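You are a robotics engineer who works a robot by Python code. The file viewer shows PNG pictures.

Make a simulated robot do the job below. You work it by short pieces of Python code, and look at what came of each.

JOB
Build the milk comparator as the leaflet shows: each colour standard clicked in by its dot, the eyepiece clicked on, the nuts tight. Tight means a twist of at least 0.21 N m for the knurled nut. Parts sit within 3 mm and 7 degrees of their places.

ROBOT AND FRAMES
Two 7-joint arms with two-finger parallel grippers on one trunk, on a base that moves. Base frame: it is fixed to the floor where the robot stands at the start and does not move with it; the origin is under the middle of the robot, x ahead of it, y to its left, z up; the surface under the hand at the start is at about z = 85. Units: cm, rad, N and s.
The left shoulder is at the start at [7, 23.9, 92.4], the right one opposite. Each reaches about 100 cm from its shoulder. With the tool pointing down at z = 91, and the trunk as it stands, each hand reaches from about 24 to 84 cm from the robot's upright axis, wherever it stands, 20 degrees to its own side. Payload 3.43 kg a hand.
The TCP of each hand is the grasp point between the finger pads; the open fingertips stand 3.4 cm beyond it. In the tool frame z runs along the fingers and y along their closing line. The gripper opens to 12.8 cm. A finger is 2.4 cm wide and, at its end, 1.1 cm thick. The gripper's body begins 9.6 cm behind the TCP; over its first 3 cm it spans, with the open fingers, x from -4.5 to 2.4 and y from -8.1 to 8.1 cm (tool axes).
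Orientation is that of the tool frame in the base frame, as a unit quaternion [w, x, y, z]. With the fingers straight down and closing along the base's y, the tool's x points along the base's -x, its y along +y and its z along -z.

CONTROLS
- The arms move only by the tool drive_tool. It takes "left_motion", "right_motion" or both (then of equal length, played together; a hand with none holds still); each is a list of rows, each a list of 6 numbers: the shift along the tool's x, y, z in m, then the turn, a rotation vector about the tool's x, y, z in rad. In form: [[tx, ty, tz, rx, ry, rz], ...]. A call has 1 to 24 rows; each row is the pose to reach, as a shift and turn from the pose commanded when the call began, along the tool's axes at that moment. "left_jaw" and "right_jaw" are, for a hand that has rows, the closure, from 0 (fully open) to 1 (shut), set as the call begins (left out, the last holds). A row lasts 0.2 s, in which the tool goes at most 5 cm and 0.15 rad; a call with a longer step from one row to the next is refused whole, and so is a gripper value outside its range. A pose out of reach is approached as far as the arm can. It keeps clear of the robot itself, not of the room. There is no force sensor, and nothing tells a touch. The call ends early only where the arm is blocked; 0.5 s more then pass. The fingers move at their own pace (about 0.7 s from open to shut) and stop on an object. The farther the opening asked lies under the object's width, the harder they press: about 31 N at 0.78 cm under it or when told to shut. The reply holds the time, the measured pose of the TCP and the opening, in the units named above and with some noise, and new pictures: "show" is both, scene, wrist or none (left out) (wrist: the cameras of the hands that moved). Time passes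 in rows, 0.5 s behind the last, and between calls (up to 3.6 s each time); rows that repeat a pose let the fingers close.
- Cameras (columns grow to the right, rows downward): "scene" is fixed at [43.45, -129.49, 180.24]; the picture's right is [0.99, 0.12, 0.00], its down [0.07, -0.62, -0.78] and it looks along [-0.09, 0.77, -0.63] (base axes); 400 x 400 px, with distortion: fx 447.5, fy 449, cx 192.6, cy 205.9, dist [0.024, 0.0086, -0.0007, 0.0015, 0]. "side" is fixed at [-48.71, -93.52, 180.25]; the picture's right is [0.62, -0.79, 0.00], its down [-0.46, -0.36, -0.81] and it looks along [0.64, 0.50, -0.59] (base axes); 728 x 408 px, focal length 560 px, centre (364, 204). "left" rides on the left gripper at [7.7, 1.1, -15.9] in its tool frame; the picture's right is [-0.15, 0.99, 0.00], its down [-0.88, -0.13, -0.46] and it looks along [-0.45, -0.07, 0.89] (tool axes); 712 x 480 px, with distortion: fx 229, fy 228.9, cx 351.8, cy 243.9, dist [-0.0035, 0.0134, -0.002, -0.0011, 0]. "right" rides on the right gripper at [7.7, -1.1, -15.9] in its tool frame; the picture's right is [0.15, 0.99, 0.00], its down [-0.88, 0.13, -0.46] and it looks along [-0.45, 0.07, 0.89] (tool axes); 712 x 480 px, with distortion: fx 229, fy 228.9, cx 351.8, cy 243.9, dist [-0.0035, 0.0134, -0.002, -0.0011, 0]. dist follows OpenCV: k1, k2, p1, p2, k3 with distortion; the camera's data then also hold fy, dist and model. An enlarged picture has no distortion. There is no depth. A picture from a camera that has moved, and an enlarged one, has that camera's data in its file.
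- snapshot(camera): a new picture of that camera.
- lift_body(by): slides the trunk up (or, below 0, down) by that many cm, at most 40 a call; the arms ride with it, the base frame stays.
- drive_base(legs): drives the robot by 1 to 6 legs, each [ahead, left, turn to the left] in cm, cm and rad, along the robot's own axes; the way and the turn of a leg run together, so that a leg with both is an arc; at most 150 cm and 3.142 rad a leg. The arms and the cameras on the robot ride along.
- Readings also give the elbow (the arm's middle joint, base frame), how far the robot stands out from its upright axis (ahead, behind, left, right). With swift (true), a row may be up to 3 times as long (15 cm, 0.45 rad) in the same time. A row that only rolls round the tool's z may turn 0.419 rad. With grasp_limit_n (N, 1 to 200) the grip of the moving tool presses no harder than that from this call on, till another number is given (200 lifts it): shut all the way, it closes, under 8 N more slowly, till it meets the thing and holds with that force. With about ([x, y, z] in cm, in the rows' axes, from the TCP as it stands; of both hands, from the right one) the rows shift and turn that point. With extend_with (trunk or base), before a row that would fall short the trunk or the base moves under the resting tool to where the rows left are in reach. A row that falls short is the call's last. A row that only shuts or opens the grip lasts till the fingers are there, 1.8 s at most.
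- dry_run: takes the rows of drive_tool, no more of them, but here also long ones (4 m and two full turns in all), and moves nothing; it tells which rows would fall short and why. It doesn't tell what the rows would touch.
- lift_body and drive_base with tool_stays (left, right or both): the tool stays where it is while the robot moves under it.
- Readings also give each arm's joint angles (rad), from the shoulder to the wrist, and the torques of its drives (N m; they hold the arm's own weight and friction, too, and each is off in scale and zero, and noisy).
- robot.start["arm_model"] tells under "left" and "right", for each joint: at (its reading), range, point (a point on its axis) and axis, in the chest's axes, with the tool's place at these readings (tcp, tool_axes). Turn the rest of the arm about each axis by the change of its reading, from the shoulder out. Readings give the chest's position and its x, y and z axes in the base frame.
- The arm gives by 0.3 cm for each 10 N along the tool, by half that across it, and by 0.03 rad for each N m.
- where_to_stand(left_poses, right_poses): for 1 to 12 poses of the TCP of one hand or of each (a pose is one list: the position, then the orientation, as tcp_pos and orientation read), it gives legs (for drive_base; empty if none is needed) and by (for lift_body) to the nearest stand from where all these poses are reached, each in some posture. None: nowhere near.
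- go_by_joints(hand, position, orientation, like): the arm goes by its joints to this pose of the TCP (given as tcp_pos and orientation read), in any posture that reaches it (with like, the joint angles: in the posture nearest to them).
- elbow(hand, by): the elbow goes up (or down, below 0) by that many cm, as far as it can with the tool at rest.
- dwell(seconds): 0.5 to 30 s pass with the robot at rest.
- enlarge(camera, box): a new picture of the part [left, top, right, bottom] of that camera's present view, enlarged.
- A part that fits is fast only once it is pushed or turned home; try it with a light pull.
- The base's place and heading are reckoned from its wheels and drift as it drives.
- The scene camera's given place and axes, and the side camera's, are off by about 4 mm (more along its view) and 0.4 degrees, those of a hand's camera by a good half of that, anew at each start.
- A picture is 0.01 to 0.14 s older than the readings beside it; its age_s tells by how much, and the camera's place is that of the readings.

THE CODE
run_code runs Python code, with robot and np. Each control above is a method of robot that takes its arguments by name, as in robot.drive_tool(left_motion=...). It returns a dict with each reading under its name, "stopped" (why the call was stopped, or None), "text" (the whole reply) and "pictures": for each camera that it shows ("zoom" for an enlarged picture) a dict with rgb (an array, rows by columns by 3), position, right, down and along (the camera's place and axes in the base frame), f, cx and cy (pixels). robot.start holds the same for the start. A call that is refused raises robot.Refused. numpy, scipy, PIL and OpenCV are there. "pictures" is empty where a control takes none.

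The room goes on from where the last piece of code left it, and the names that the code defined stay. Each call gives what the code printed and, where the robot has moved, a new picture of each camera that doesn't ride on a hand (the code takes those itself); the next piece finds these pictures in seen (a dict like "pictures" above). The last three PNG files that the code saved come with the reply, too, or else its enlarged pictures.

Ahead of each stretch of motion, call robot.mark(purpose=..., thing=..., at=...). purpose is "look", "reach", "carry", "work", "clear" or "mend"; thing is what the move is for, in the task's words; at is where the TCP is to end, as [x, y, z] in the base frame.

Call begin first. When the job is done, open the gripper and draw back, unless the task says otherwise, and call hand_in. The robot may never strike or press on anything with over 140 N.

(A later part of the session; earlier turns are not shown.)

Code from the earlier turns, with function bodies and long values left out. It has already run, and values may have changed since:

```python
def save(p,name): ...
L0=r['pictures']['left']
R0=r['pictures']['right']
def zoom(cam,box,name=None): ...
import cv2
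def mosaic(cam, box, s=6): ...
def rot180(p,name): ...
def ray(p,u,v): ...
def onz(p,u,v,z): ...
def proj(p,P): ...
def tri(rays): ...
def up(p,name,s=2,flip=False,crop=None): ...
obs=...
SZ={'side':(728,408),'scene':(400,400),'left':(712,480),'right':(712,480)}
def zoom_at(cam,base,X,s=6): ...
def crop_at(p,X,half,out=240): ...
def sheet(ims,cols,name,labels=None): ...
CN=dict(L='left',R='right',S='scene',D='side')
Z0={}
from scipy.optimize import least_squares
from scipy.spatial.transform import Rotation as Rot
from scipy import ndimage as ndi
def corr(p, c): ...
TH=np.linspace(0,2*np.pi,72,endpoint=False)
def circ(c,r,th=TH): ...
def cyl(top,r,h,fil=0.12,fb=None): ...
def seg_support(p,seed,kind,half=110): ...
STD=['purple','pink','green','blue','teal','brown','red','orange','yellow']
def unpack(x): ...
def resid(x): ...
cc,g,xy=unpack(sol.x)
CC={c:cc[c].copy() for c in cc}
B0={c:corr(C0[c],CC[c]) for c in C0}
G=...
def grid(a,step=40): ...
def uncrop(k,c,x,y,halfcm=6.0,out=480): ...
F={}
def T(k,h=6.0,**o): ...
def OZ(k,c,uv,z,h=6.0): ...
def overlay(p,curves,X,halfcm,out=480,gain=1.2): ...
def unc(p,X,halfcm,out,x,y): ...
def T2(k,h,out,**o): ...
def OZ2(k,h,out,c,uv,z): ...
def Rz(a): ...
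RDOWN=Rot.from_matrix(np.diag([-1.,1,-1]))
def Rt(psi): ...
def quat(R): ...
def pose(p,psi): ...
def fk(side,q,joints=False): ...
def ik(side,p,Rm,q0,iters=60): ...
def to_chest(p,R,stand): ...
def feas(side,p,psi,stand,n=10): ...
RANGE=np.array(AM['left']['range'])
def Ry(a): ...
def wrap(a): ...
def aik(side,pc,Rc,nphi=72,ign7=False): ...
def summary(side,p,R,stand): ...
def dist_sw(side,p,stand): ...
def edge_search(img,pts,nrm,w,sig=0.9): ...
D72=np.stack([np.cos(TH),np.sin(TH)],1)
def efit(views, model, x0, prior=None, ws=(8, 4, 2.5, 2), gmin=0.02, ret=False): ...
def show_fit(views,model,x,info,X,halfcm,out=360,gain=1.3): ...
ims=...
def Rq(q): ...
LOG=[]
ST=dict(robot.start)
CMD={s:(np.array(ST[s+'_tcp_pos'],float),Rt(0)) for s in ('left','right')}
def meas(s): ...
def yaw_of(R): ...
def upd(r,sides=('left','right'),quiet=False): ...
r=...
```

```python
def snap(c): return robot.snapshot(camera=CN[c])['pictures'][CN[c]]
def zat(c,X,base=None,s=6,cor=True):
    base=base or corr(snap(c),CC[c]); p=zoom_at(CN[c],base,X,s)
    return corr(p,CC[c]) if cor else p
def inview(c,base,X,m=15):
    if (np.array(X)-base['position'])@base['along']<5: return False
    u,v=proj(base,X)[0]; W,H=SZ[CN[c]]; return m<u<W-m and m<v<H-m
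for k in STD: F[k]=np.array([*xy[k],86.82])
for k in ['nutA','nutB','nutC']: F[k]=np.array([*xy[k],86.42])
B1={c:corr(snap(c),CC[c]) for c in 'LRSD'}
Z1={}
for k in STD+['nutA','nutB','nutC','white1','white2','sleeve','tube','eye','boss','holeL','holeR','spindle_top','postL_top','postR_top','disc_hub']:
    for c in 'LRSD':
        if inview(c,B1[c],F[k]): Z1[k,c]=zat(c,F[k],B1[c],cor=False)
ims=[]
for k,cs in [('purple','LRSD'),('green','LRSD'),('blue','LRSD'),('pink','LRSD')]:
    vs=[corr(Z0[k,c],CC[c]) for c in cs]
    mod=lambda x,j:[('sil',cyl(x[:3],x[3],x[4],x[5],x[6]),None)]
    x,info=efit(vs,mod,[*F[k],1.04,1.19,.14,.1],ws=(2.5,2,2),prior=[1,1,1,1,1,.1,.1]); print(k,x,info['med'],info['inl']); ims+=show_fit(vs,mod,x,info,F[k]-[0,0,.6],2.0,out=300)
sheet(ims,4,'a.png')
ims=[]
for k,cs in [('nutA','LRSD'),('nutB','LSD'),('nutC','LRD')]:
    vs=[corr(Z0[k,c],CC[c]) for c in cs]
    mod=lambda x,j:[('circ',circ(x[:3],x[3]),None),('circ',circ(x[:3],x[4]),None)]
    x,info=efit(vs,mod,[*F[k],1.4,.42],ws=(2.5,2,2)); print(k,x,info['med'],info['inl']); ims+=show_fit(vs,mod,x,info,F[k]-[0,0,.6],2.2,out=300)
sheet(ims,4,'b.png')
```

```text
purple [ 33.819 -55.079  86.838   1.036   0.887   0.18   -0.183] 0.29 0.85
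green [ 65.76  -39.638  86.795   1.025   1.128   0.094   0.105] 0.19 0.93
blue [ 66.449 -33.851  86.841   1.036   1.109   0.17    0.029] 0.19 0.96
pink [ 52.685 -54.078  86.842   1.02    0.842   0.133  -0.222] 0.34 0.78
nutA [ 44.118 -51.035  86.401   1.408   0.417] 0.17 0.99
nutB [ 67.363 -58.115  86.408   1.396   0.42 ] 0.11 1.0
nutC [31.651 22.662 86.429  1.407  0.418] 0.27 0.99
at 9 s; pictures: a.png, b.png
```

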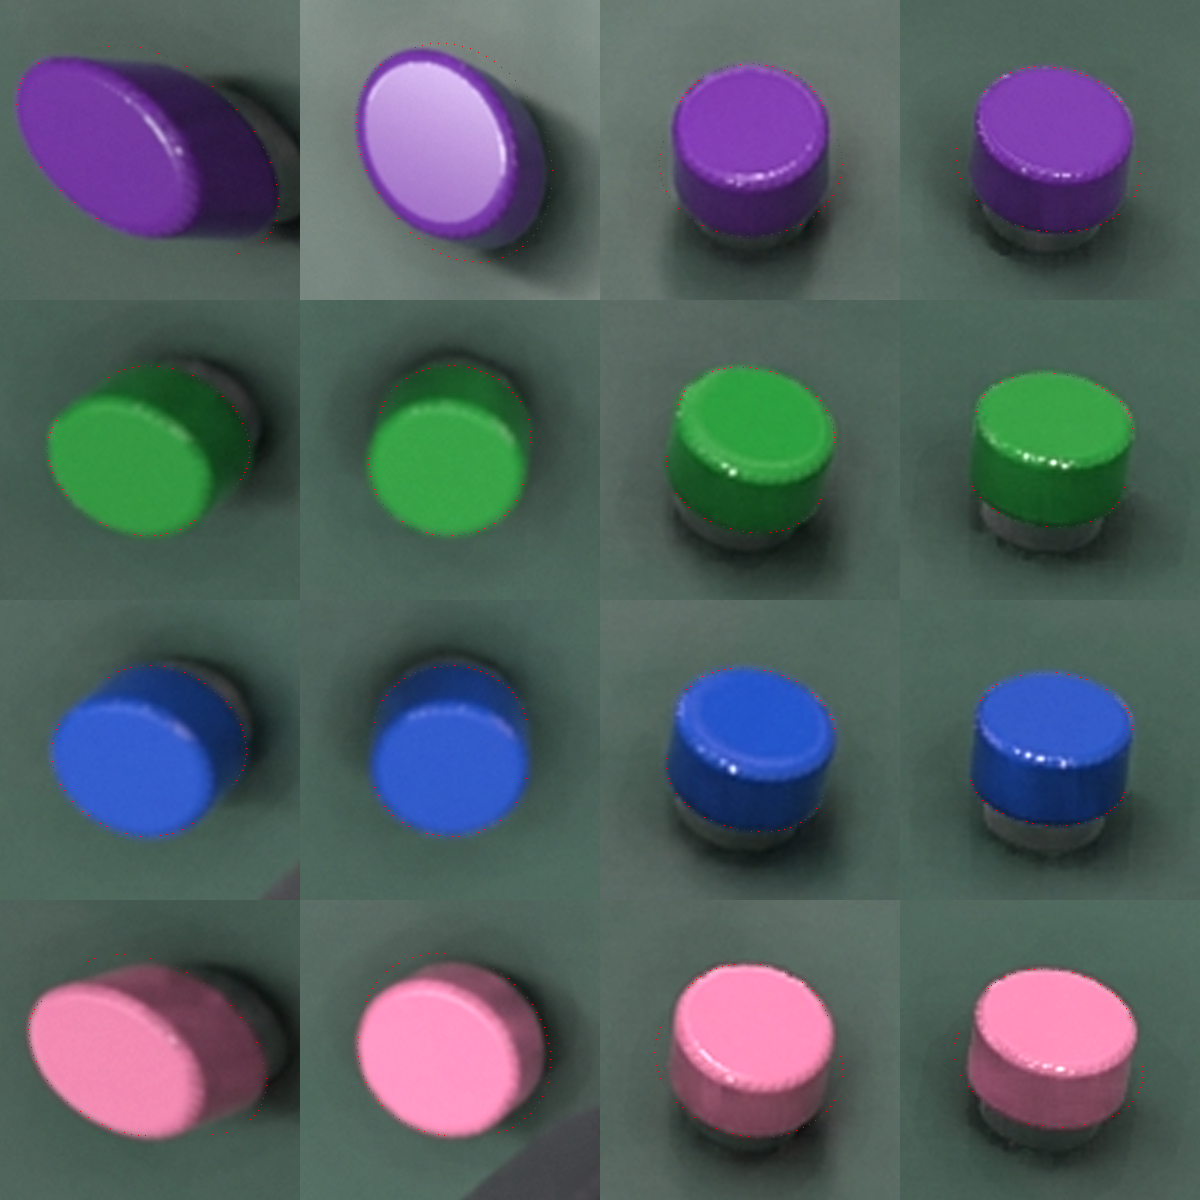

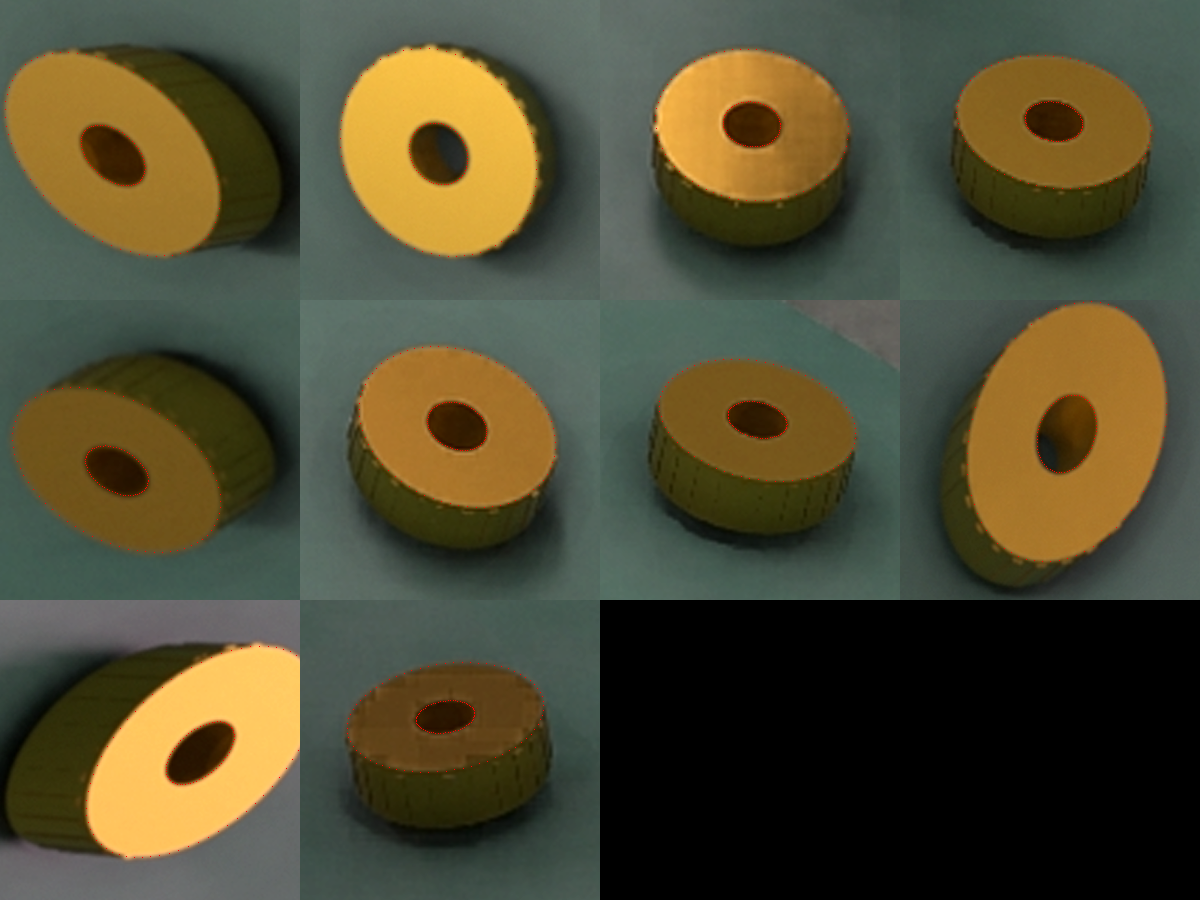

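```python
def shape(k):
    if k in STD: return lambda X:[('sil',cyl(X,1.03,1.12,.14,.06),None)]
    if k.startswith('nut'): return lambda X:[('circ',circ(X,1.4),None),('circ',circ(X,.42),None)]
    if k.startswith('white'): return lambda X:[('sil',cyl(X,1.1,1.37,.13),None)]
    if k.startswith('hole'): return lambda X:[('circ',circ(X,1.247),None)]
    if k=='sleeve': return lambda X:[('circ',circ(X,1.7),None)]
    if k=='tube': return lambda X:[('sil',cyl(X,1.14,1.0,.13,.02),None)]
    if k=='eye': return lambda X:[('circ',circ(X,.9),None)]
    if k=='boss': return lambda X:[('sil',cyl(X,.9,1.0,.13,.02),None)]
    if k=='disc_hub': return lambda X:[('circ',circ(X,.42),None),('circ',circ(X,1.3),None)]
    if k.endswith('_top'): return lambda X:[('circ',circ(X,.28),None)]
def coarse(p,sh,X,rng_px=14):
    # best image shift of the model outline by directed gradient score
    img=cv2.GaussianBlur(np.sqrt(np.asarray(p['rgb']).astype(np.float32)),(0,0),1.2)
    gx=cv2.Sobel(img,-1,1,0); gy=cv2.Sobel(img,-1,0,1); U=[];N=[]
    for kd,pts,mask in sh(X):
        uv=proj(p,pts)
        if kd=='sil': idx=(uv@D72.T).argmax(0); n=D72
        else:
            idx=np.arange(len(pts)); t=(np.roll(uv,-1,0)-np.roll(uv,1,0)) if kd=='circ' else np.gradient(uv,axis=0); n=np.stack([t[:,1],-t[:,0]],1); n=n/np.linalg.norm(n,axis=1,keepdims=True)
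        if mask is not None: kk=mask(pts[idx],p); idx,n=idx[kk],n[kk]
        U.append(uv[idx]);N.append(n)
    U=np.concatenate(U);N=np.concatenate(N); r=np.arange(-rng_px,rng_px+1); dx,dy=[a.ravel() for a in np.meshgrid(r,r)]
    xs=np.clip(np.round(U[None,:,0]+dx[:,None]).astype(int),0,img.shape[1]-1); ys=np.clip(np.round(U[None,:,1]+dy[:,None]).astype(int),0,img.shape[0]-1)
    sc=np.sqrt(np.linalg.norm(gx[ys,xs]*N[None,:,0,None]+gy[ys,xs]*N[None,:,1,None],axis=2)).mean(1); i=sc.argmax()
    u,v=proj(p,X)[0]; return onz(p,u+dx[i],v+dy[i],X[2])
def locate(p,sh,X,rng_px=14,ws=(2.5,2)):
    if isinstance(sh,str): sh=shape(sh)
    X=np.array(X,float)
    if rng_px: X=coarse(p,sh,X,rng_px)
    mod=lambda x,j:sh(np.array([x[0],x[1],X[2]]))
    x,info=efit([p],mod,X[:2],ws=ws); info['mod']=mod; info['x']=x; info['p']=p
    return np.array([*x,X[2]]),info
def show(info,X,half=2.5,out=360,gain=1.3): return show_fit([info['p']],info['mod'],info['x'],info,X,half,out,gain)[0]
for k in STD: F[k][2]=86.81
for k in ['nutA','nutB','nutC']: F[k][2]=86.41
for c in 'LRSD':
    print(c)
    for (k,c_),p in Z1.items():
        if c_==c:
            try:
                X,info=locate(corr(p,CC[c]),k,F[k],8); print('  ',k,(X-F[k])[:2],info['med'],info['inl'])
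            except Exception as e: print('  ',k,'fail')
```

```text
L
   purple [ 0.008 -0.02 ] 0.2 0.96
   pink [ 0.031 -0.037] 0.35 0.94
   green [ 0.012 -0.012] 0.13 0.96
   blue [ 0.037 -0.019] 0.13 0.96
   teal [-0.025  0.003] 0.24 0.96
   red [-0.003  0.017] 0.19 0.93
   orange [0.014 0.007] 0.38 1.0
   nutA [-0.002  0.003] 0.19 1.0
   nutB [ 0.011 -0.013] 0.24 1.0
   nutC [ 0.006 -0.024] 0.19 0.98
   white1 [ 0.009 -0.011] 0.11 1.0
   white2 [ 0.016 -0.013] 0.11 0.97
   sleeve [ 0.015 -0.026] 0.11 0.99
   tube [ 0.049 -0.092] 0.39 0.9
   eye [-0.021 -0.013] 0.13 0.89
   boss [-0.054 -0.103] 0.21 0.78
   holeL [0.027 0.005] 0.1 1.0
   holeR [0.017 0.003] 0.05 1.0
   spindle_top [-0.001 -0.022] 0.57 0.69
   postL_top [0.025 0.045] 0.97 0.51
   postR_top [0.031 0.01 ] 0.89 0.54
   disc_hub [ 0.008 -0.003] 0.22 1.0
R
   purple [-0.046  0.038] 0.46 0.75
   pink [-0.016  0.043] 0.66 0.64
   green [0.072 0.006] 0.12 0.97
   blue [0.104 0.028] 0.24 0.92
   teal [0.095 0.178] 0.25 0.9
   brown [0.058 0.007] 0.69 0.6
   orange [ 0.079 -0.196] 0.56 0.67
   nutA [-0.023  0.038] 0.2 0.96
   nutB [ 0.133 -0.01 ] 0.9 0.54
   nutC [0.072 0.381] 0.51 0.85
   white1 [0.042 0.057] 0.26 1.0
   white2 [0.052 0.096] 0.2 0.97
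   sleeve [0.097 0.099] 0.17 0.99
   tube [0.13  0.074] 0.24 1.0
   eye [ 0.224 -0.447] 0.38 0.93
   boss [-0.075  0.092] 0.48 0.67
   holeL [0.137 0.262] 0.14 0.98
   holeR [-0.002  0.038] 0.44 0.63
   spindle_top [0.096 0.276] 0.36 0.81
   postL_top [0.2   0.372] 0.62 0.68
   postR_top [0.083 0.168] 0.79 0.59
   disc_hub [ 0.113 -0.289] 1.15 0.42
S
   purple [ 0.006 -0.014] 0.18 0.99
   pink [ 0.014 -0.019] 0.15 1.0
   green [-0.007  0.016] 0.13 0.96
   blue [0.001 0.006] 0.11 1.0
   teal [-0.033  0.031] 0.23 1.0
   brown [ 0.062 -0.111] 0.3 0.88
   red [-0.008  0.065] 0.2 0.9
   orange [0.005 0.043] 0.2 0.96
   yellow [ 0.002 -0.001] 0.08 1.0
   nutA [-0.019  0.006] 0.06 1.0
   nutB [-0.017 -0.002] 0.09 1.0
   nutC [-0.01  0.01] 0.21 1.0
   white1 [0.003 0.007] 0.15 1.0
   white2 [0.003 0.022] 0.15 1.0
   sleeve [0.017 0.048] 0.06 0.96
   tube [0.019 0.103] 0.38 0.78
   eye [-0.017  0.061] 0.12 1.0
   boss [-0.032  0.066] 0.45 0.83
   holeL [ 0.104 -0.142] 0.46 0.71
   holeR [-0.396 -0.276] 0.82 0.59
   spindle_top [-0.059 -0.353] 0.47 0.68
   postL_top [-0.469 -0.967] 0.0 1.0
   postR_top [ 0.007 -0.007] 0.17 1.0
   disc_hub [0.009 0.022] 0.12 0.98
D
   purple [ 0.016 -0.004] 0.1 1.0
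   pink [0.031 0.003] 0.26 1.0
   green [0.016 0.012] 0.14 1.0
   blue [0.032 0.011] 0.07 1.0
   teal [0.012 0.033] 0.16 1.0
   brown [ 0.056 -0.07 ] 0.17 1.0
   red [0.021 0.07 ] 0.14 0.96
   orange [0.041 0.028] 0.1 1.0
   yellow [0.011 0.011] 0.3 1.0
   nutA [-0.004  0.007] 0.08 1.0
   nutB [-0.012 -0.006] 0.14 1.0
   nutC [0.002 0.011] 0.17 0.97
   white1 [0.03  0.017] 0.11 1.0
   white2 [0.031 0.026] 0.12 1.0
   sleeve [0.08  0.039] 0.11 0.97
   tube [0.151 0.081] 0.33 0.78
   eye [0.029 0.025] 0.16 1.0
   boss [0.079 0.038] 0.3 0.96
   holeL [-0.203 -0.095] 0.49 0.69
   holeR [0.038 0.024] 0.08 0.95
   spindle_top [-0.14 -0.29] 0.39 0.76
   postL_top [0.469 0.494] 0.56 0.75
   postR_top [0.051 0.04 ] 0.26 0.9
   disc_hub [0.037 0.012] 0.16 1.0
at 9 s; pictures: none, as the robot has not moved
```

```python
def stand_now():
    c=ST['chest position']; a=ST['chest axes'][0]; return (c[0],c[1],np.arctan2(a[1],a[0]),c[2])
def best_q(side,p,R,ref=None):
    pc,Rc=to_chest(p,R,stand_now()); s=[(np.minimum(q-RANGE[:,0],RANGE[:,1]-q)[[0,1,2,4,5]].min(),q,e) for q,e in aik(side,pc,Rc) if q[1]<np.pi/2 and q[5]>0 and q[2]<0]
    return max(s,key=lambda t:t[0]) if s else None
BY=-12.6
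tp=np.array([49.6,-34.1,102.]); m,q,e=best_q('right',tp,Rt(BY)); print(m,q,e)
try:
    r=robot.go_by_joints(hand='right',position=list(tp),orientation=quat(Rt(BY)),like=[float(v) for v in q])
    CMD['right']=(tp,Rt(BY)); upd(r); print(r['text'][-300:])
except robot.Refused as ex: print('refused',ex)
```

```text
0.7626618140451007 [ 1.32   1.038 -1.803  1.998 -1.888  1.224 -1.89 ] [ 30.324 -59.202  -6.809]
t=16.0 left tcp [ 52.34   0.35 121.92] err [ 0.11 -0.01 -0.05] yaw 0.1 rerr [0.002 0.    0.002] w 12.82 q [ 2.28 -0.02 -2.47  1.9  -0.83  0.67 -1.94] tq [25.22, 2.94, 5.45, -4.09, 0.24, -0.01, -0.24] el [41.03, 20.81, 170.54] chest [0.64, -0.24, 144.82]
t=16.0 right tcp [ 49.57 -34.19 102.07] err [-0.03 -0.09  0.07] yaw -12.9 rerr [ 0.004 -0.    -0.004] w 12.8 q [ 1.29  1.05 -1.75  2.01 -1.9   1.25 -1.89] tq [17.22, 4.25, 9.04, 2.2, -0.06, -0.07, 0.15] el [30.03, -59.84, 137.8] chest [0.64, -0.24, 144.82]
 2.2, -0.06, -0.07, 0.15]
right_elbow: [30.03, -59.84, 137.8]
trunk travel left (down, up): [-93.0, 1.0]
robot x, y, heading: [-0.11, -0.35, 0.006]
stands out: [57.7, 29.9, 30.7, 67.4]
chest position: [0.64, -0.24, 144.82]
chest axes: [[1.0, 0.0, -0.0039], [0.0, 1.0, 0.0017], [0.0039, -0.0017, 1.0]]
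at 16 s; pictures: scene, side
```

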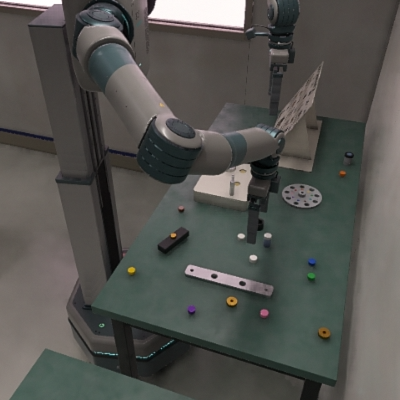

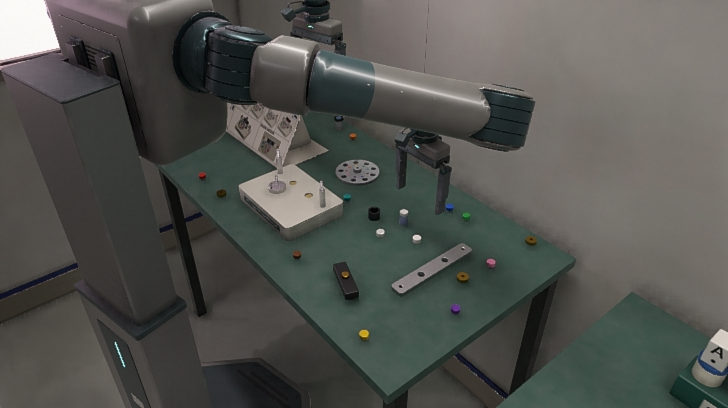

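```python
HOBS=[]   # hand camera observations for calibration: (cam, raw picture, key, pixel of reference point, station)
def survey(c,keys,rng_px=14,verbose=True):
    raw=snap(c); base=corr(raw,CC[c]); out=[]
    for k in keys:
        if not inview(c,base,F[k],25): continue
        if proj(base,F[k])[0][1]>265 and c in 'LR': continue
        pr=zat(c,F[k],base,cor=False); p=corr(pr,CC[c])
        try: X,info=locate(p,k,F[k],rng_px,ws=(3,2.5,2))
        except Exception as e: continue
        if verbose: print('  ',k,(X-F[k])[:2],info['med'],info['inl'])
        if info['inl']>0.72:
            q={a:b for a,b in pr.items() if a!='rgb'}; HOBS.append((c,q,k,proj(p,X)[0],ST['clock'],F[k].copy())); out.append((k,X,info))
    return out
ALL=STD+['nutA','nutB','nutC','white1','white2','sleeve','tube','eye','boss','holeL','holeR','disc_hub']
o=survey('R',ALL)
p,R=meas('right'); Rm=R.as_matrix()
def box(p,Rm,xs,ys,zs):
    c=[np.array([x,y,z]) for x in xs for y in ys for z in zs]; L=[]
    for i in range(8):
        for j in range(i):
            if (c[i]!=c[j]).sum()==1: L.append(p+np.linspace(c[i],c[j],12)@Rm.T)
    return L
ims=[]
for c in 'SD':
    for sg in (-1,1):
        X=p+Rm@[0,sg*7,1.5]; ims.append(overlay(zat(c,X),box(p,Rm,(-1.2,1.2),(sg*6.4,sg*7.5),(0,3.4)),X,4,480,1.8))
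sheet(ims,2,'a.png'); save(snap('R'),'b.png')
```

```text
purple [-0.005  0.068] 0.67 0.6
   pink [-0.002 -0.082] 0.31 0.81
   teal [0.073 0.056] 0.37 0.69
   nutA [-0.011 -0.023] 0.31 0.99
   white1 [ 0.041 -0.023] 0.18 1.0
   white2 [0.04  0.004] 0.26 0.96
   sleeve [0.083 0.014] 0.25 0.99
   tube [ 0.121 -0.01 ] 0.35 0.96
   holeR [0.084 0.055] 0.31 0.85
at 16 s; pictures: a.png, b.png
```

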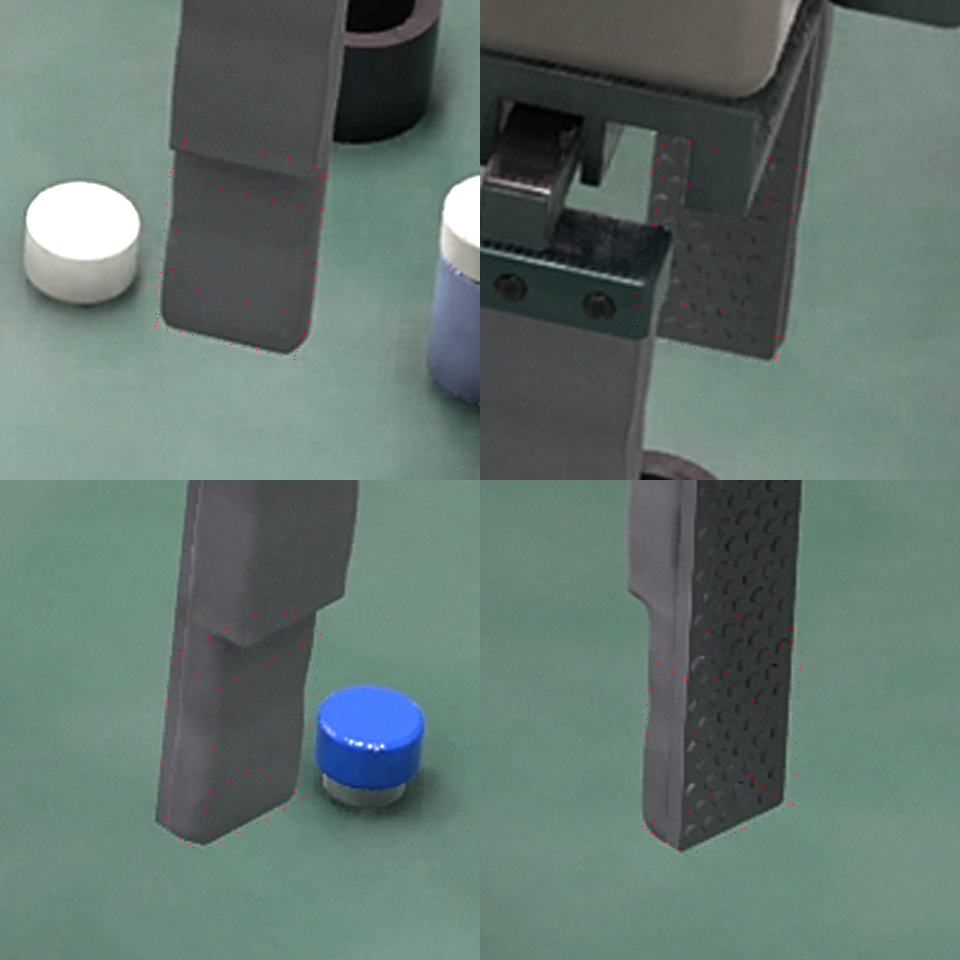

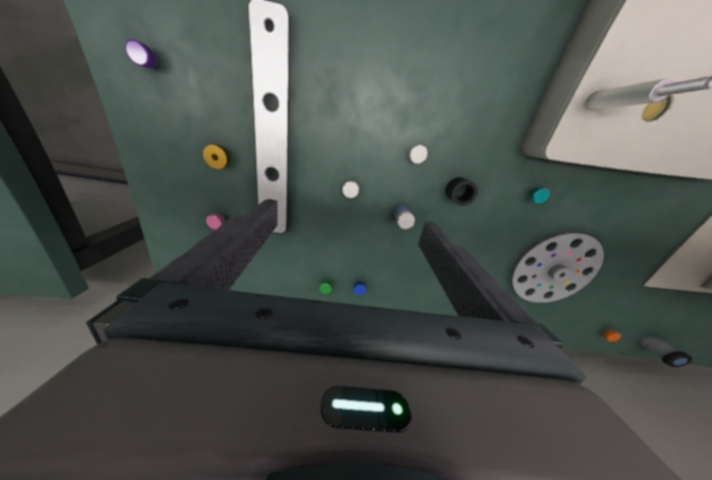

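```python
def polyline(pts,blend=4.0):
    pts=[np.array(p,float) for p in pts]; pts=[p for i,p in enumerate(pts) if i==0 or np.linalg.norm(p-pts[i-1])>1e-6]
    out=[pts[0]]
    for i in range(1,len(pts)-1):
        a,b,c=pts[i-1:i+2]; l1=np.linalg.norm(b-a); l2=np.linalg.norm(c-b); bl=blend[i-1] if isinstance(blend,(list,tuple)) else blend
        d1=min(bl,l1*(0.6 if i==1 else 0.5)); d2=min(bl*1.5,l2*(0.6 if i==len(pts)-2 else 0.5))
        p0=b+(a-b)/l1*d1; p2=b+(c-b)/l2*d2
        for t in np.linspace(0,1,15): out.append((1-t)**2*p0+2*t*(1-t)*b+t*t*p2)
    out.append(pts[-1]); out=np.array(out); s=np.concatenate([[0],np.cumsum(np.linalg.norm(np.diff(out,axis=0),axis=1))])
    return out,s
def ease(n,a=2,b=3):
    v=np.minimum(1,np.minimum((np.arange(n)+1)/(a+1),(n-np.arange(n))/(b+1))); return np.cumsum(v)/v.sum()
PSI={'left':0.0,'right':BY}
def plan(side,wps,psi=None,n=None,blend=4.0,vmax=4.2,a=2,b=3,ywin=None):
    p0=CMD[side][0]; pl,s=polyline([p0]+list(wps),blend); psi0=PSI[side]; psi=psi0 if psi is None else psi
    def yprof(n):
        i0,i1=ywin or (0,0); m=n-i0-i1
        if m<1: return np.concatenate([[0]*(n-1),[1]])
        return np.concatenate([np.zeros(i0),ease(m,1,1),np.ones(i1)])
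    if n is None:
        n=2
        while n<60 and (np.diff(np.r_[0,ease(n,a,b)]).max()*s[-1]>vmax or np.diff(np.r_[0,yprof(n)]).max()*abs(np.radians(psi-psi0))>0.147): n+=1
    u=ease(n,a,b)*s[-1]; ps=np.stack([np.interp(u,s,pl[:,i]) for i in range(3)],1) if s[-1]>0 else np.tile(p0,(n,1))
    return [(p,psi0+(psi-psi0)*y) for p,y in zip(ps,yprof(n))]
def to_rows(side,seq):
    p0,R0=CMD[side]; Mi=R0.inv()
    return [[float(v) for v in np.concatenate([Mi.apply(p-p0)/100,[0,0,-np.radians(ps-PSI[side])]])] for p,ps in seq]
def jaw(w): return float(np.clip(1-w/12.8,0,1))
def run(left=None,right=None,lw=None,rw=None,lim=None,dry=False,quiet=False,**kw):
    seqs={s:q for s,q in (('left',left),('right',right)) if q is not None}; n=max(len(q) for q in seqs.values())
    for s in seqs: seqs[s]=list(seqs[s])+[seqs[s][-1]]*(n-len(seqs[s]))
    if dry:
        k=max(1,int(np.ceil(n/24))); r=robot.dry_run(**{s+'_motion':to_rows(s,q[::-1][::k][::-1]) for s,q in seqs.items()}); print(n,r['text']); return r
    nch=int(np.ceil(n/24)); cuts=np.linspace(0,n,nch+1).astype(int)
    for i in range(nch):
        a={s+'_motion':to_rows(s,q[cuts[i]:cuts[i+1]]) for s,q in seqs.items()}
        if i==0:
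            if lw is not None: a['left_jaw']=jaw(lw)
            if rw is not None: a['right_jaw']=jaw(rw)
            if lim is not None: a['grasp_limit_n']=lim
        r=robot.drive_tool(**a,**kw)
        for s,q in seqs.items(): p,ps=q[cuts[i+1]-1]; CMD[s]=(np.array(p,float),Rt(ps)); PSI[s]=ps
        upd(r,list(seqs),quiet)
        if r['stopped']: print(r['text']); raise RuntimeError('stopped')
    return r
def hold(side,n=1): return [(CMD[side][0].copy(),PSI[side])]*n
gp=np.array([49.62,-34.11,89.08])
sr=plan('right',[gp],n=12,a=1,b=6); sl=plan('left',[[36,32,102]],psi=90,n=12)
run(left=sl,right=sr,dry=True)
```

```text
12 every row is in reach
at 16 s; pictures: scene, side
```

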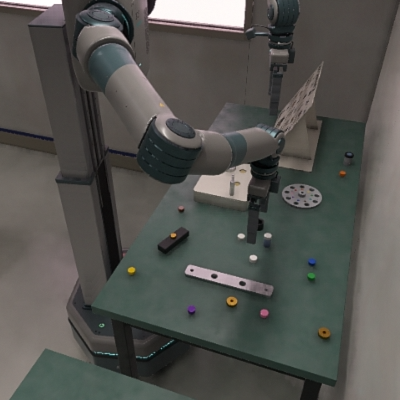

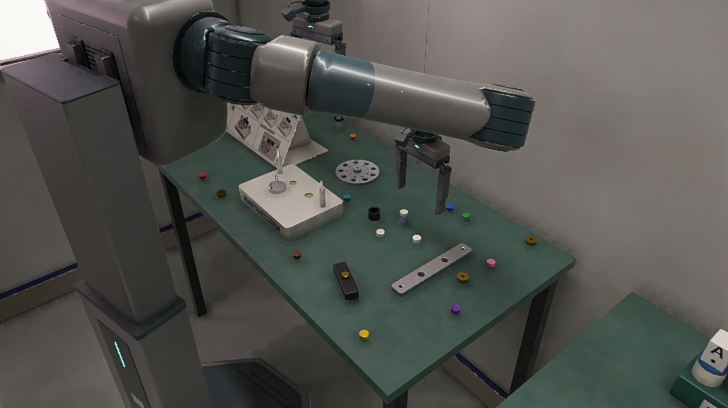

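```python
robot.mark(purpose='reach',thing='white plug',at=list(gp))
run(left=sl,right=sr,rw=4.2)
def tool_of(side,X): p,R=meas(side); return R.inv().apply(np.array(X)-p)
pR=zat('R',F['white1']); X,info=locate(pR,'white1',F['white1'],20); print(X-F['white1'],info['med'],info['inl'],tool_of('right',X))
p,R=meas('right'); Rm=R.as_matrix(); w=ST['right_gripper_width']/2
fb=box(p,Rm,(-1.2,1.2),(w,w+1.1),(0,3.4))+box(p,Rm,(-1.2,1.2),(-w,-w-1.1),(0,3.4))
sheet([overlay(pR,fb,F['white1'],4,480,1.5)]+[overlay(zat(c,F['white1']),fb,F['white1'],4,480,1.5) for c in 'SD'],3,'a.png')
```

```text
t=19.8 left tcp [ 35.83  32.1  102.1 ] err [-0.17  0.1   0.1 ] yaw 89.8 rerr [-0.006 -0.003 -0.003] w 12.82 q [ 1.47  1.12 -2.17  2.38 -2.15  1.15 -0.17] tq [15.87, 0.24, 6.38, 3.17, 0.24, -0.16, -0.25] el [27.66, 61.42, 140.96] chest [0.43, 0.01, 145.06]
t=19.8 right tcp [ 49.63 -34.08  89.  ] err [ 0.01  0.03 -0.08] yaw -13.0 rerr [-0.002  0.002 -0.006] w 4.24 q [ 1.09  0.93 -1.82  1.76 -2.03  1.03 -1.92] tq [17.56, 5.42, 8.02, 2.36, -0.04, -0.17, 0.1] el [31.62, -56.13, 131.41] chest [0.43, 0.01, 145.06]
[ 0.018 -0.008  0.   ] 0.81 0.53 [-0.001 -0.024  2.611]
at 20 s; pictures: scene, side, a.png
```

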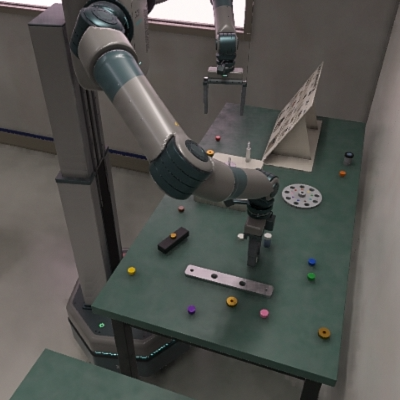

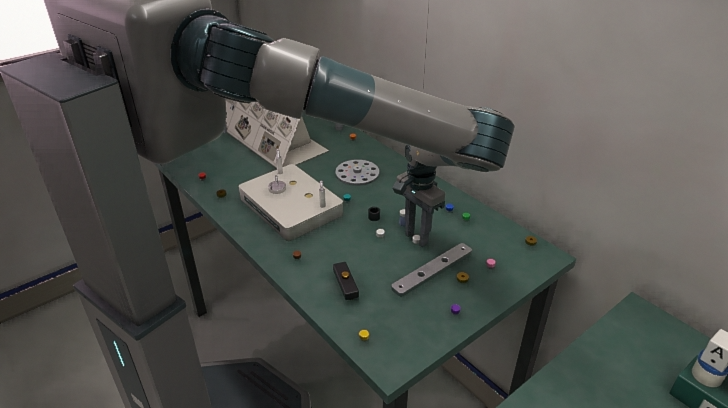

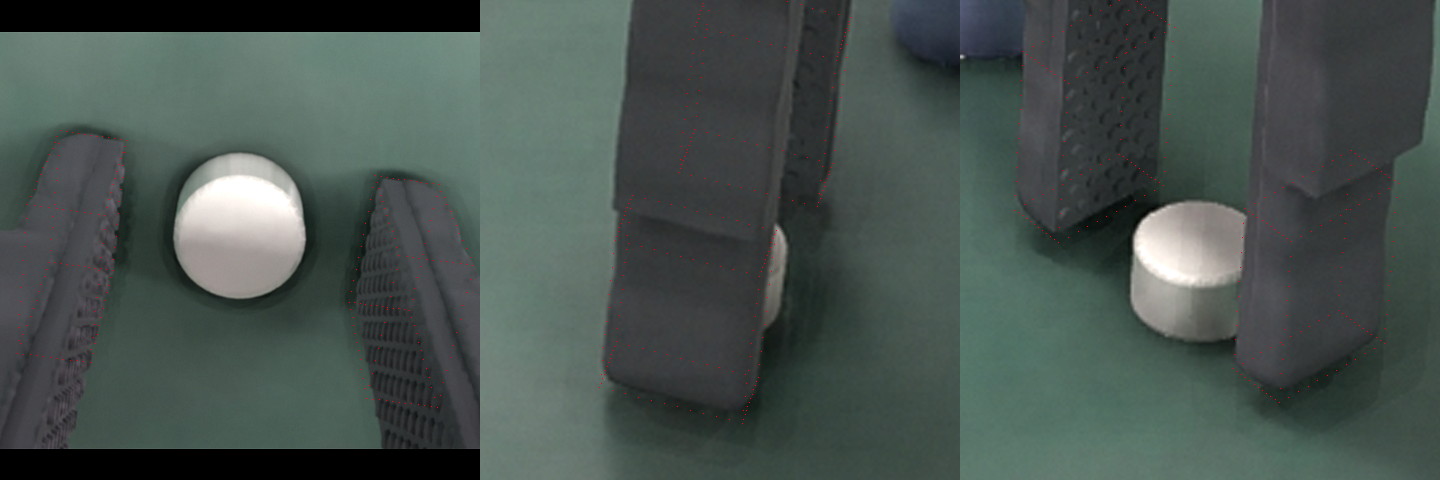

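```python
mod=lambda x,j:[('sil',cyl([x[0],x[1],86.4],x[2],x[3],x[4],x[5]),None)]
x,info=efit([pR],mod,[*X[:2],1.1,1.4,.12,.12],prior=[1,1,1,.03,.05,.05]); print(x,info['med'],info['inl'])
run(right=hold('right'),rw=0,lim=15)
def held(side,k,ztool,g=(0,0),rng_px=20,sh=None,s=6):
    c='L' if side=='left' else 'R'; p,R=meas(side); X0=p+R.apply([g[0],g[1],ztool])
    pic=zat(c,X0,s=s); X,info=locate(pic,sh or k,X0,rng_px,ws=(4,3,2.5)); return X,info
X,info=held('right','white1',2.61); print(tool_of('right',X),info['med'],info['inl']); ims=[show(info,X)]
hL=F['holeL']
robot.mark(purpose='carry',thing='white plug',at=[hL[0],hL[1],93.0])
sr=plan('right',[[49.6,-34.1,97],[48.5,-14,103.5],[hL[0],hL[1],104],[hL[0],hL[1],97.5]],blend=[4,6,4]); n=len(sr)
sl=plan('left',[[33.5,30,99]],psi=90+min(120,(n-1)*8),n=n)
print(n); run(left=sl,right=sr)
X,info=held('right','white1',2.61); print(tool_of('right',X),info['med'],info['inl']); ims.append(show(info,X))
H,ih=locate(zat('R',hL),'holeL',hL,14,ws=(4,3,2.5)); print('hole',H,H-hL,ih['med'],ih['inl'],'part',X); ims.append(show(ih,H))
sheet(ims,3,'a.png'); save(snap('R'),'b.png')
```

```text
[ 49.593 -34.116   1.106   1.387   0.076   0.165] 0.11 1.0
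t=21.4 right tcp [ 49.59 -34.12  89.04] err [-0.03 -0.01 -0.04] yaw -12.9 rerr [-0.002  0.002 -0.004] w 2.05 q [ 1.09  0.93 -1.82  1.77 -2.04  1.03 -1.91] tq [18.11, 5.82, 8.07, 2.21, 0.07, -0.03, 0.05] el [31.4, -56.57, 131.17] chest [0.43, 0.01, 145.06]
[0.18  0.141 2.61 ] 0.82 0.53
16
t=25.5 left tcp [33.45 30.2  99.05] err [-0.05  0.2   0.05] yaw -149.9 rerr [-0.002 -0.001  0.002] w 12.82 q [ 1.11  1.12 -1.86  2.41 -2.26  1.28  1.95] tq [13.75, 5.26, 6.21, 4.77, 0.16, 0.07, -0.2] el [26.07, 61.33, 134.19] chest [0.64, 0.3, 144.83]
t=25.5 right tcp [44.72  6.24 97.39] err [-0.207  0.002 -0.11 ] yaw -12.9 rerr [-0.002  0.002 -0.004] w 2.05 q [ 1.16  0.15 -1.75  1.79 -2.03  1.44 -1.21] tq [21.61, -2.13, 9.29, 3.43, 0.04, -0.1, 0.13] el [46.32, -27.45, 127.2] chest [0.64, 0.3, 144.83]
[-0.012  0.084  2.61 ] 0.41 0.89
hole [44.977  6.26  89.52 ] [0.05  0.022 0.   ] 0.97 0.51 part [44.745  6.315 94.78 ]
at 26 s; pictures: scene, side, a.png, b.png
```

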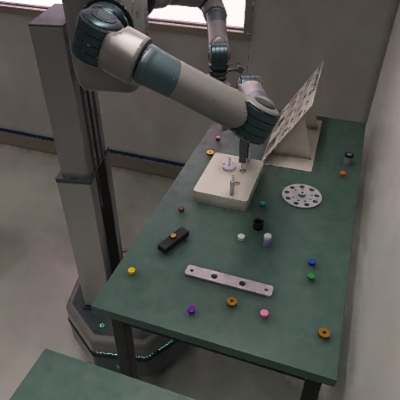

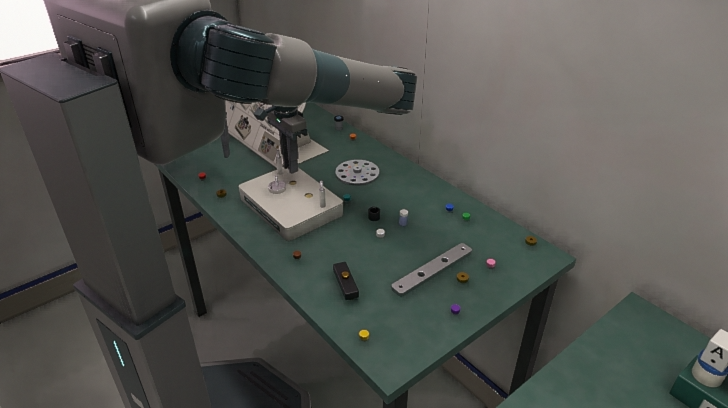

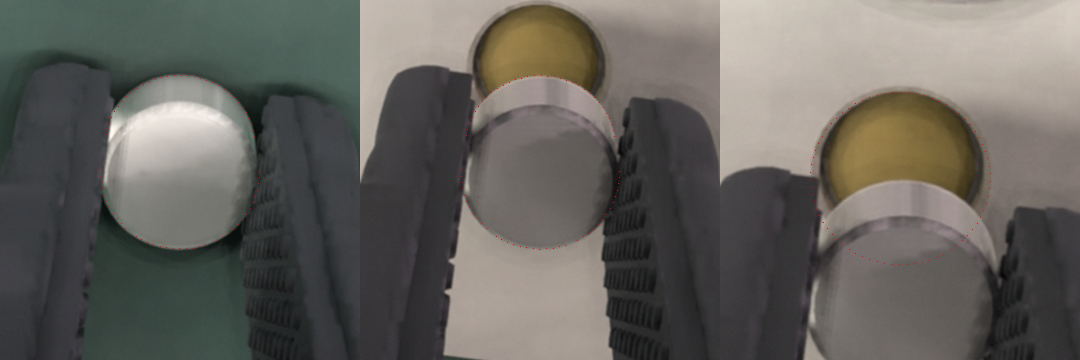

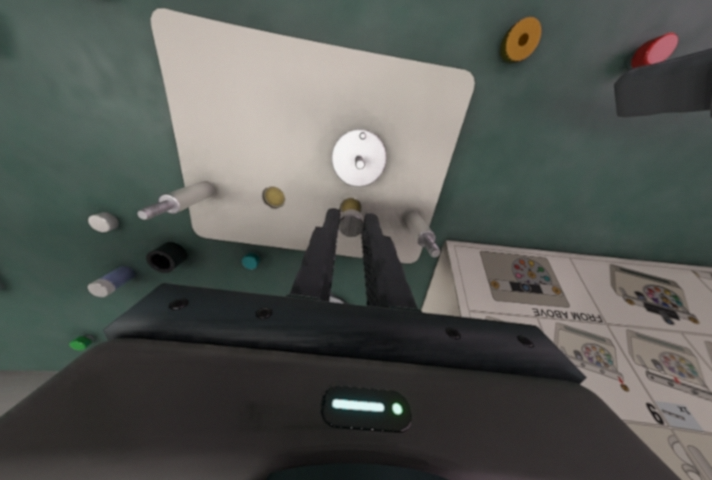

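```python
def camM(p):
    M=np.stack([p['right'],p['down'],p['along']],1).astype(float); U,_,Vt=np.linalg.svd(M); return U@Vt
MOUNT={}
for c,s,p in (('L','left',L0),('R','right',R0)):
    tp_,Rr=np.array(robot.start[s+'_tcp_pos']),Rq(robot.start[s+'_orientation'])
    MOUNT[c]=(Rr.inv().apply(p['position']-tp_),Rr.inv().as_matrix()@camM(p)); print(c,MOUNT[c])
def tool_from_pic(c,raw):
    Rm=camM(raw)@MOUNT[c][1].T; return np.array(raw['position'])-Rm@MOUNT[c][0],Rot.from_matrix(Rm)
for i in range(3):
    raw=snap('R'); p,R=tool_from_pic('R',raw); print(p,(R*CMD['right'][1].inv()).as_rotvec(),raw['age_s'])
print(meas('right')[0],CMD['right'][0])
raw=snap('L'); print(tool_from_pic('L',raw)[0],meas('left')[0]); save(raw,'b.png')
ims=[]
p,R=meas('right'); Rm=R.as_matrix(); w=ST['right_gripper_width']/2
fb=box(p,Rm,(-1.2,1.2),(w,w+1.1),(0,3.4))+box(p,Rm,(-1.2,1.2),(-w,-w-1.1),(0,3.4))
sheet([overlay(zat(c,X),fb+[circ(X-[0,0,1.3],1.1)],X,4,480,1.5) for c in 'RSD'],3,'a.png')
```

```text
L (array([  7.628,   1.187, -15.898]), array([[-0.147, -0.88 , -0.452],
       [ 0.989, -0.129, -0.069],
       [ 0.003, -0.457,  0.89 ]]))
R (array([  7.522,  -1.018, -15.847]), array([[ 0.148, -0.88 , -0.452],
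       [ 0.989,  0.133,  0.066],
       [ 0.002, -0.456,  0.89 ]]))
[44.767  6.259 97.472] [ 0.002  0.003 -0.006] 0.03
[44.767  6.259 97.472] [ 0.002  0.003 -0.006] 0.03
[44.767  6.259 97.472] [ 0.002  0.003 -0.006] 0.03
[44.72  6.24 97.39] [44.927  6.238 97.5  ]
[33.447 30.195 98.82 ] [33.45 30.2  99.05]
at 26 s; pictures: b.png, a.png
```

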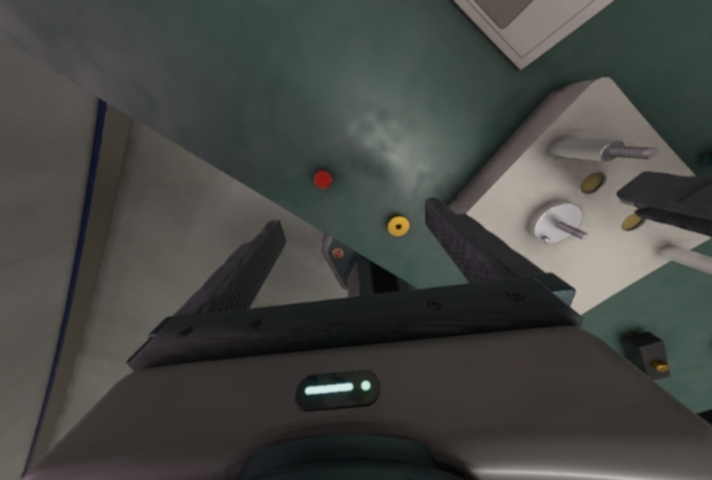

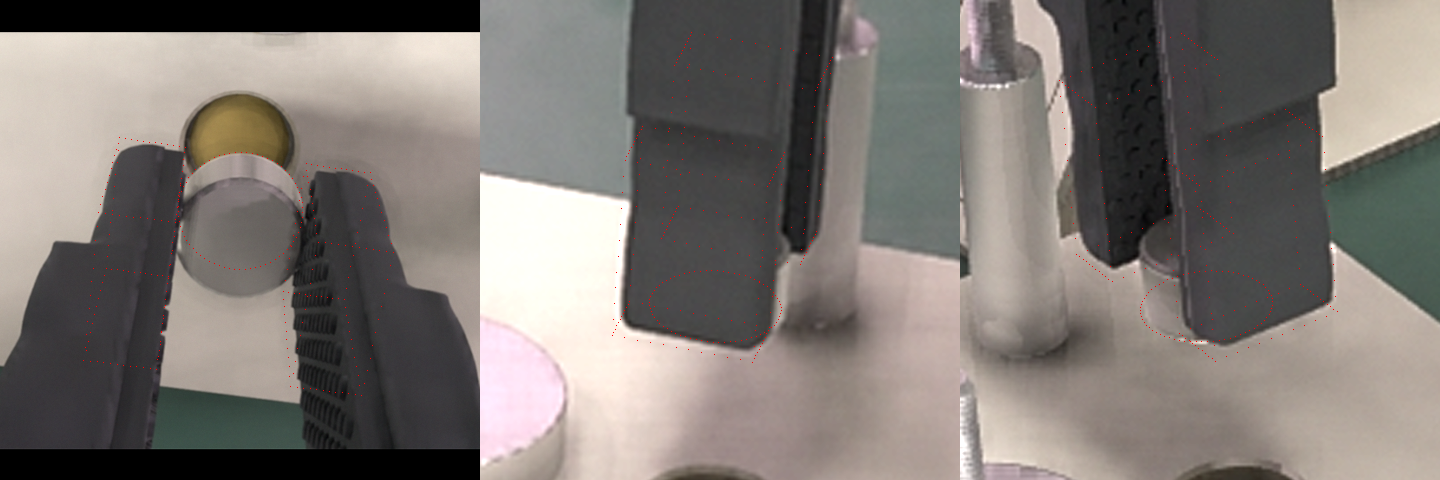

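```python
vs=[corr(Z0['hub',c],CC[c]) for c in 'LRSD']
mod=lambda x,j:[('circ',circ(x[:3],x[3]),None)]
x,info=efit(vs,mod,[39.87,7.39,90.8,2.55],ws=(3,2,2)); print('hub',x,info['med'],info['inl']); F['hub']=x[:3]; RHUB=x[3]
# refine the map from all clear start views
MAPV={}
for k in ALL:
    vs=[]
    for ZZ,cs in ((Z0,'LRSD'),(Z1,'LSD')):
        for c in cs:
            if (k,c) in ZZ:
                p=corr(ZZ[k,c],CC[c])
                try: X,i=locate(p,k,F[k],0,ws=(3,2,2))
                except Exception: continue
                if i['inl']>0.85 and np.linalg.norm(X-F[k])<0.2: vs.append(p)
    if len(vs)<2: print(k,'few'); continue
    sh=shape(k); x,info=efit(vs,lambda x,j:sh(x),F[k],ws=(2.5,2)); print(k,len(vs),x,x-F[k],info['med'],info['inl']); MAPV[k]=x
```

```text
hub [39.895  7.398 90.774  2.477] 0.5 0.79
purple 6 [ 33.823 -55.099  86.817] [ 0.006 -0.008  0.007] 0.2 0.97
pink 6 [ 52.699 -54.092  86.826] [ 0.01  -0.015  0.016] 0.22 0.98
green 7 [ 65.762 -39.637  86.823] [-0.003  0.001  0.013] 0.18 0.95
blue 7 [ 66.453 -33.851  86.828] [ 0.004 -0.005  0.018] 0.18 0.97
teal 6 [52.379 -8.038 86.833] [-0.028  0.006  0.023] 0.25 0.96
brown 2 [ 25.244 -13.963  86.83 ] [ 0.037 -0.091  0.02 ] 0.16 1.0
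red 5 [33.897 34.13  86.842] [ 0.002 -0.001  0.032] 0.28 0.93
orange 6 [81.418 13.364 86.839] [-0.004 -0.008  0.029] 0.2 0.99
yellow 4 [ 15.126 -43.464  86.819] [ 0.005 -0.002  0.009] 0.16 1.0
nutA 7 [ 44.119 -51.036  86.407] [-0.008  0.006 -0.003] 0.16 0.99
nutB 6 [ 67.361 -58.116  86.411] [-0.008 -0.004  0.001] 0.12 1.0
nutC 7 [31.653 22.662 86.426] [ 0.005 -0.028  0.016] 0.25 0.98
white1 7 [ 49.605 -34.101  86.403] [0.003 0.    0.015] 0.14 1.0
white2 6 [ 45.725 -25.035  86.405] [0.004 0.001 0.018] 0.19 0.99
sleeve 6 [ 50.94  -18.961  87.584] [ 0.011 -0.011  0.041] 0.16 0.98
tube 3 [ 53.628 -26.995  89.17 ] [ 0.025 -0.025  0.097] 0.47 0.88
eye 6 [84.511 22.222 89.433] [-0.047 -0.032  0.046] 0.16 0.97
boss 2 [ 26.491 -28.871  87.403] [ 1.297  1.089 -1.521] 0.12 1.0
holeL 5 [44.956  6.24  89.524] [0.029 0.002 0.004] 0.11 0.97
holeR 5 [43.162 -1.754 89.52 ] [ 0.018 -0.001  0.016] 0.11 0.96
disc_hub 3 [65.858 -1.012 87.01 ] [ 0.003 -0.005  0.021] 0.15 0.99
at 26 s; pictures: none, as the robot has not moved
```

```python
for k,x in MAPV.items():
    if k!='boss': F[k]=x
LM={k:(F[k],shape(k)) for k in STD+['nutA','nutB','nutC','white2','sleeve','eye','holeL','holeR','disc_hub']}
def occluded_mask(c,side):
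    # pixels of the hand camera's whole view hidden by fingers and body (coarse)
    def f(base,X,rad):
        p,R=tool_from_pic(c,base); w=ST[side+'_gripper_width']/2; m=np.zeros((480,712),'uint8')
        for sg in (-1,1):
            pts=np.array([[x,sg*y,z] for x in (-1.3,1.3) for y in (max(w-.1,0),w+1.8) for z in (-8,3.5)])
            cv2.fillConvexPoly(m,cv2.convexHull(proj(base,p+R.apply(pts)).astype(np.int32)),1)
        m[278:,:]=1
        uv=proj(base,circ(X,rad)); uv=np.round(uv).astype(int)
        if (uv<3).any() or (uv[:,0]>708).any() or (uv[:,1]>476).any(): return 1.
        return m[uv[:,1],uv[:,0]].mean()
    return f
STN=[]
def pnp(side,keys=None,verbose=True,maxn=9,lm=None,sp=0.12,sr=0.003,rng_px=14):
    lm=lm or LM; c='L' if side=='left' else 'R'; raw=snap(c); base=corr(raw,CC[c]); occ=occluded_mask(c,side); ob=[]; pics=[]
    ks=[k for k in (keys or lm) if inview(c,base,lm[k][0],8) and occ(base,lm[k][0],1.3 if not k.startswith('dot') else .5)<0.05]
    ks=sorted(ks,key=lambda k:np.linalg.norm(lm[k][0]-base['position']))[:maxn]
    for k in ks:
        X0,sh=lm[k]; pr=None
        for q in pics:
            u,v=proj(corr(q,CC[c]),X0)[0]
            if 110<u<600 and 110<v<370: pr=q
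        if pr is None: pr=zat(c,X0,base,cor=False); pics.append(pr)
        p=corr(pr,CC[c])
        try: X,i=locate(p,sh,X0,rng_px,ws=(3,2.5,2))
        except Exception: continue
        if i['inl']>0.55: ob.append((k,p,proj(p,X)[0],X0))
    res=lambda d:np.concatenate([(proj(corr(p,d),X0)[0]-uv)/0.7 for k,p,uv,X0 in ob]+[d/np.array([sp]*3+[sr]*3)])
    s=least_squares(res,np.zeros(6),loss='cauchy',f_scale=1.5,x_scale='jac'); d=s.x; r=res(d)
    sd=np.sqrt(np.diag(np.linalg.inv(s.jac.T@s.jac)))
    if verbose: print('pnp',d[:3],d[3:]*1000,'sd',sd[:3],{o[0]:round(float(np.hypot(*r[2*i:2*i+2])*.7),1) for i,o in enumerate(ob)})
    cam=corr(base,d); st=dict(c=c,side=side,raw={a:b for a,b in raw.items() if a!='rgb'},cam={a:b for a,b in cam.items() if a!='rgb'},d=d,sd=sd,base=base,meas=meas(side),cmd=CMD[side],t=ST['clock'],n=len(ob))
    STN.append(st); return st
def zst(st,X,s=6): return corr(zat(st['c'],X,st['base'],s),st['d'])
st=pnp('right')
def camtool(st): 
    p,R=st['meas']; return R.inv().apply(st['cam']['position']-p)
print(camtool(st))
def shape_w(X): return [('sil',cyl(X,1.1,1.39,.08,.16),None)]
pic=zst(st,X); 
mod=lambda x,j:[('sil',cyl(x,1.103,1.39,.08,.16),None)]
x,info=efit([pic],mod,X,ws=(4,3,2)); print('free z',x,info['med'],info['inl'])
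Xp,info=locate(pic,shape_w,[X[0],X[1],st['cam']['position'][2]-(pR['position'][2]-86.4)],0,ws=(4,3,2)); print(Xp,info['med'],info['inl'],'hole',F['holeL'])
picD=zat('D',Xp); x,info2=efit([pic,picD],mod,Xp,ws=(3,2,2)); print('with side',x,info2['med'],info2['inl'])
sheet(show_fit([pic,picD],mod,x,info2,x,2.5,480)+[overlay(pic,[circ(F['holeL'],1.247)],F['holeL'],2.5)],3,'a.png')
```

```text
pnp [-0.002  0.047  0.066] [ 0.217 -1.454 -2.35 ] sd [0.025 0.045 0.018] {'holeR': 0.5, 'nutC': 0.6, 'teal': 0.6, 'red': 0.4, 'sleeve': 1.0, 'white2': 0.7}
[  7.481  -1.055 -15.72 ]
free z [65.7   -0.98  87.118] 0.35 0.73
Traceback (most recent call last):
  File "code34", line 47, in <module>
    Xp,info=locate(pic,shape_w,[X[0],X[1],st['cam']['position'][2]-(pR['position'][2]-86.4)],0,ws=(4,3,2)); print(Xp,info['med'],info['inl'],'hole',F['holeL'])
            ~~~~~~^^^^^^^^^^^^^^^^^^^^^^^^^^^^^^^^^^^^^^^^^^^^^^^^^^^^^^^^^^^^^^^^^^^^^^^^^^^^^^^^^^^^^^^^
  File "code26", line 33, in locate
    x,info=efit([p],mod,X[:2],ws=ws); info['mod']=mod; info['x']=x; info['p']=p
           ~~~~^^^^^^^^^^^^^^^^^^^^^
  File "code23", line 40, in efit
    s=least_squares(res,x,loss='cauchy',f_scale=max(0.5,w/4),x_scale='jac'); x=s.x
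  File "code23", line 39, in res
    return np.concatenate(o)
           ~~~~~~~~~~~~~~^^^
ValueError: need at least one array to concatenate
at 26 s; pictures: 297_zoom.png, 298_zoom.png, 299_zoom.png
```

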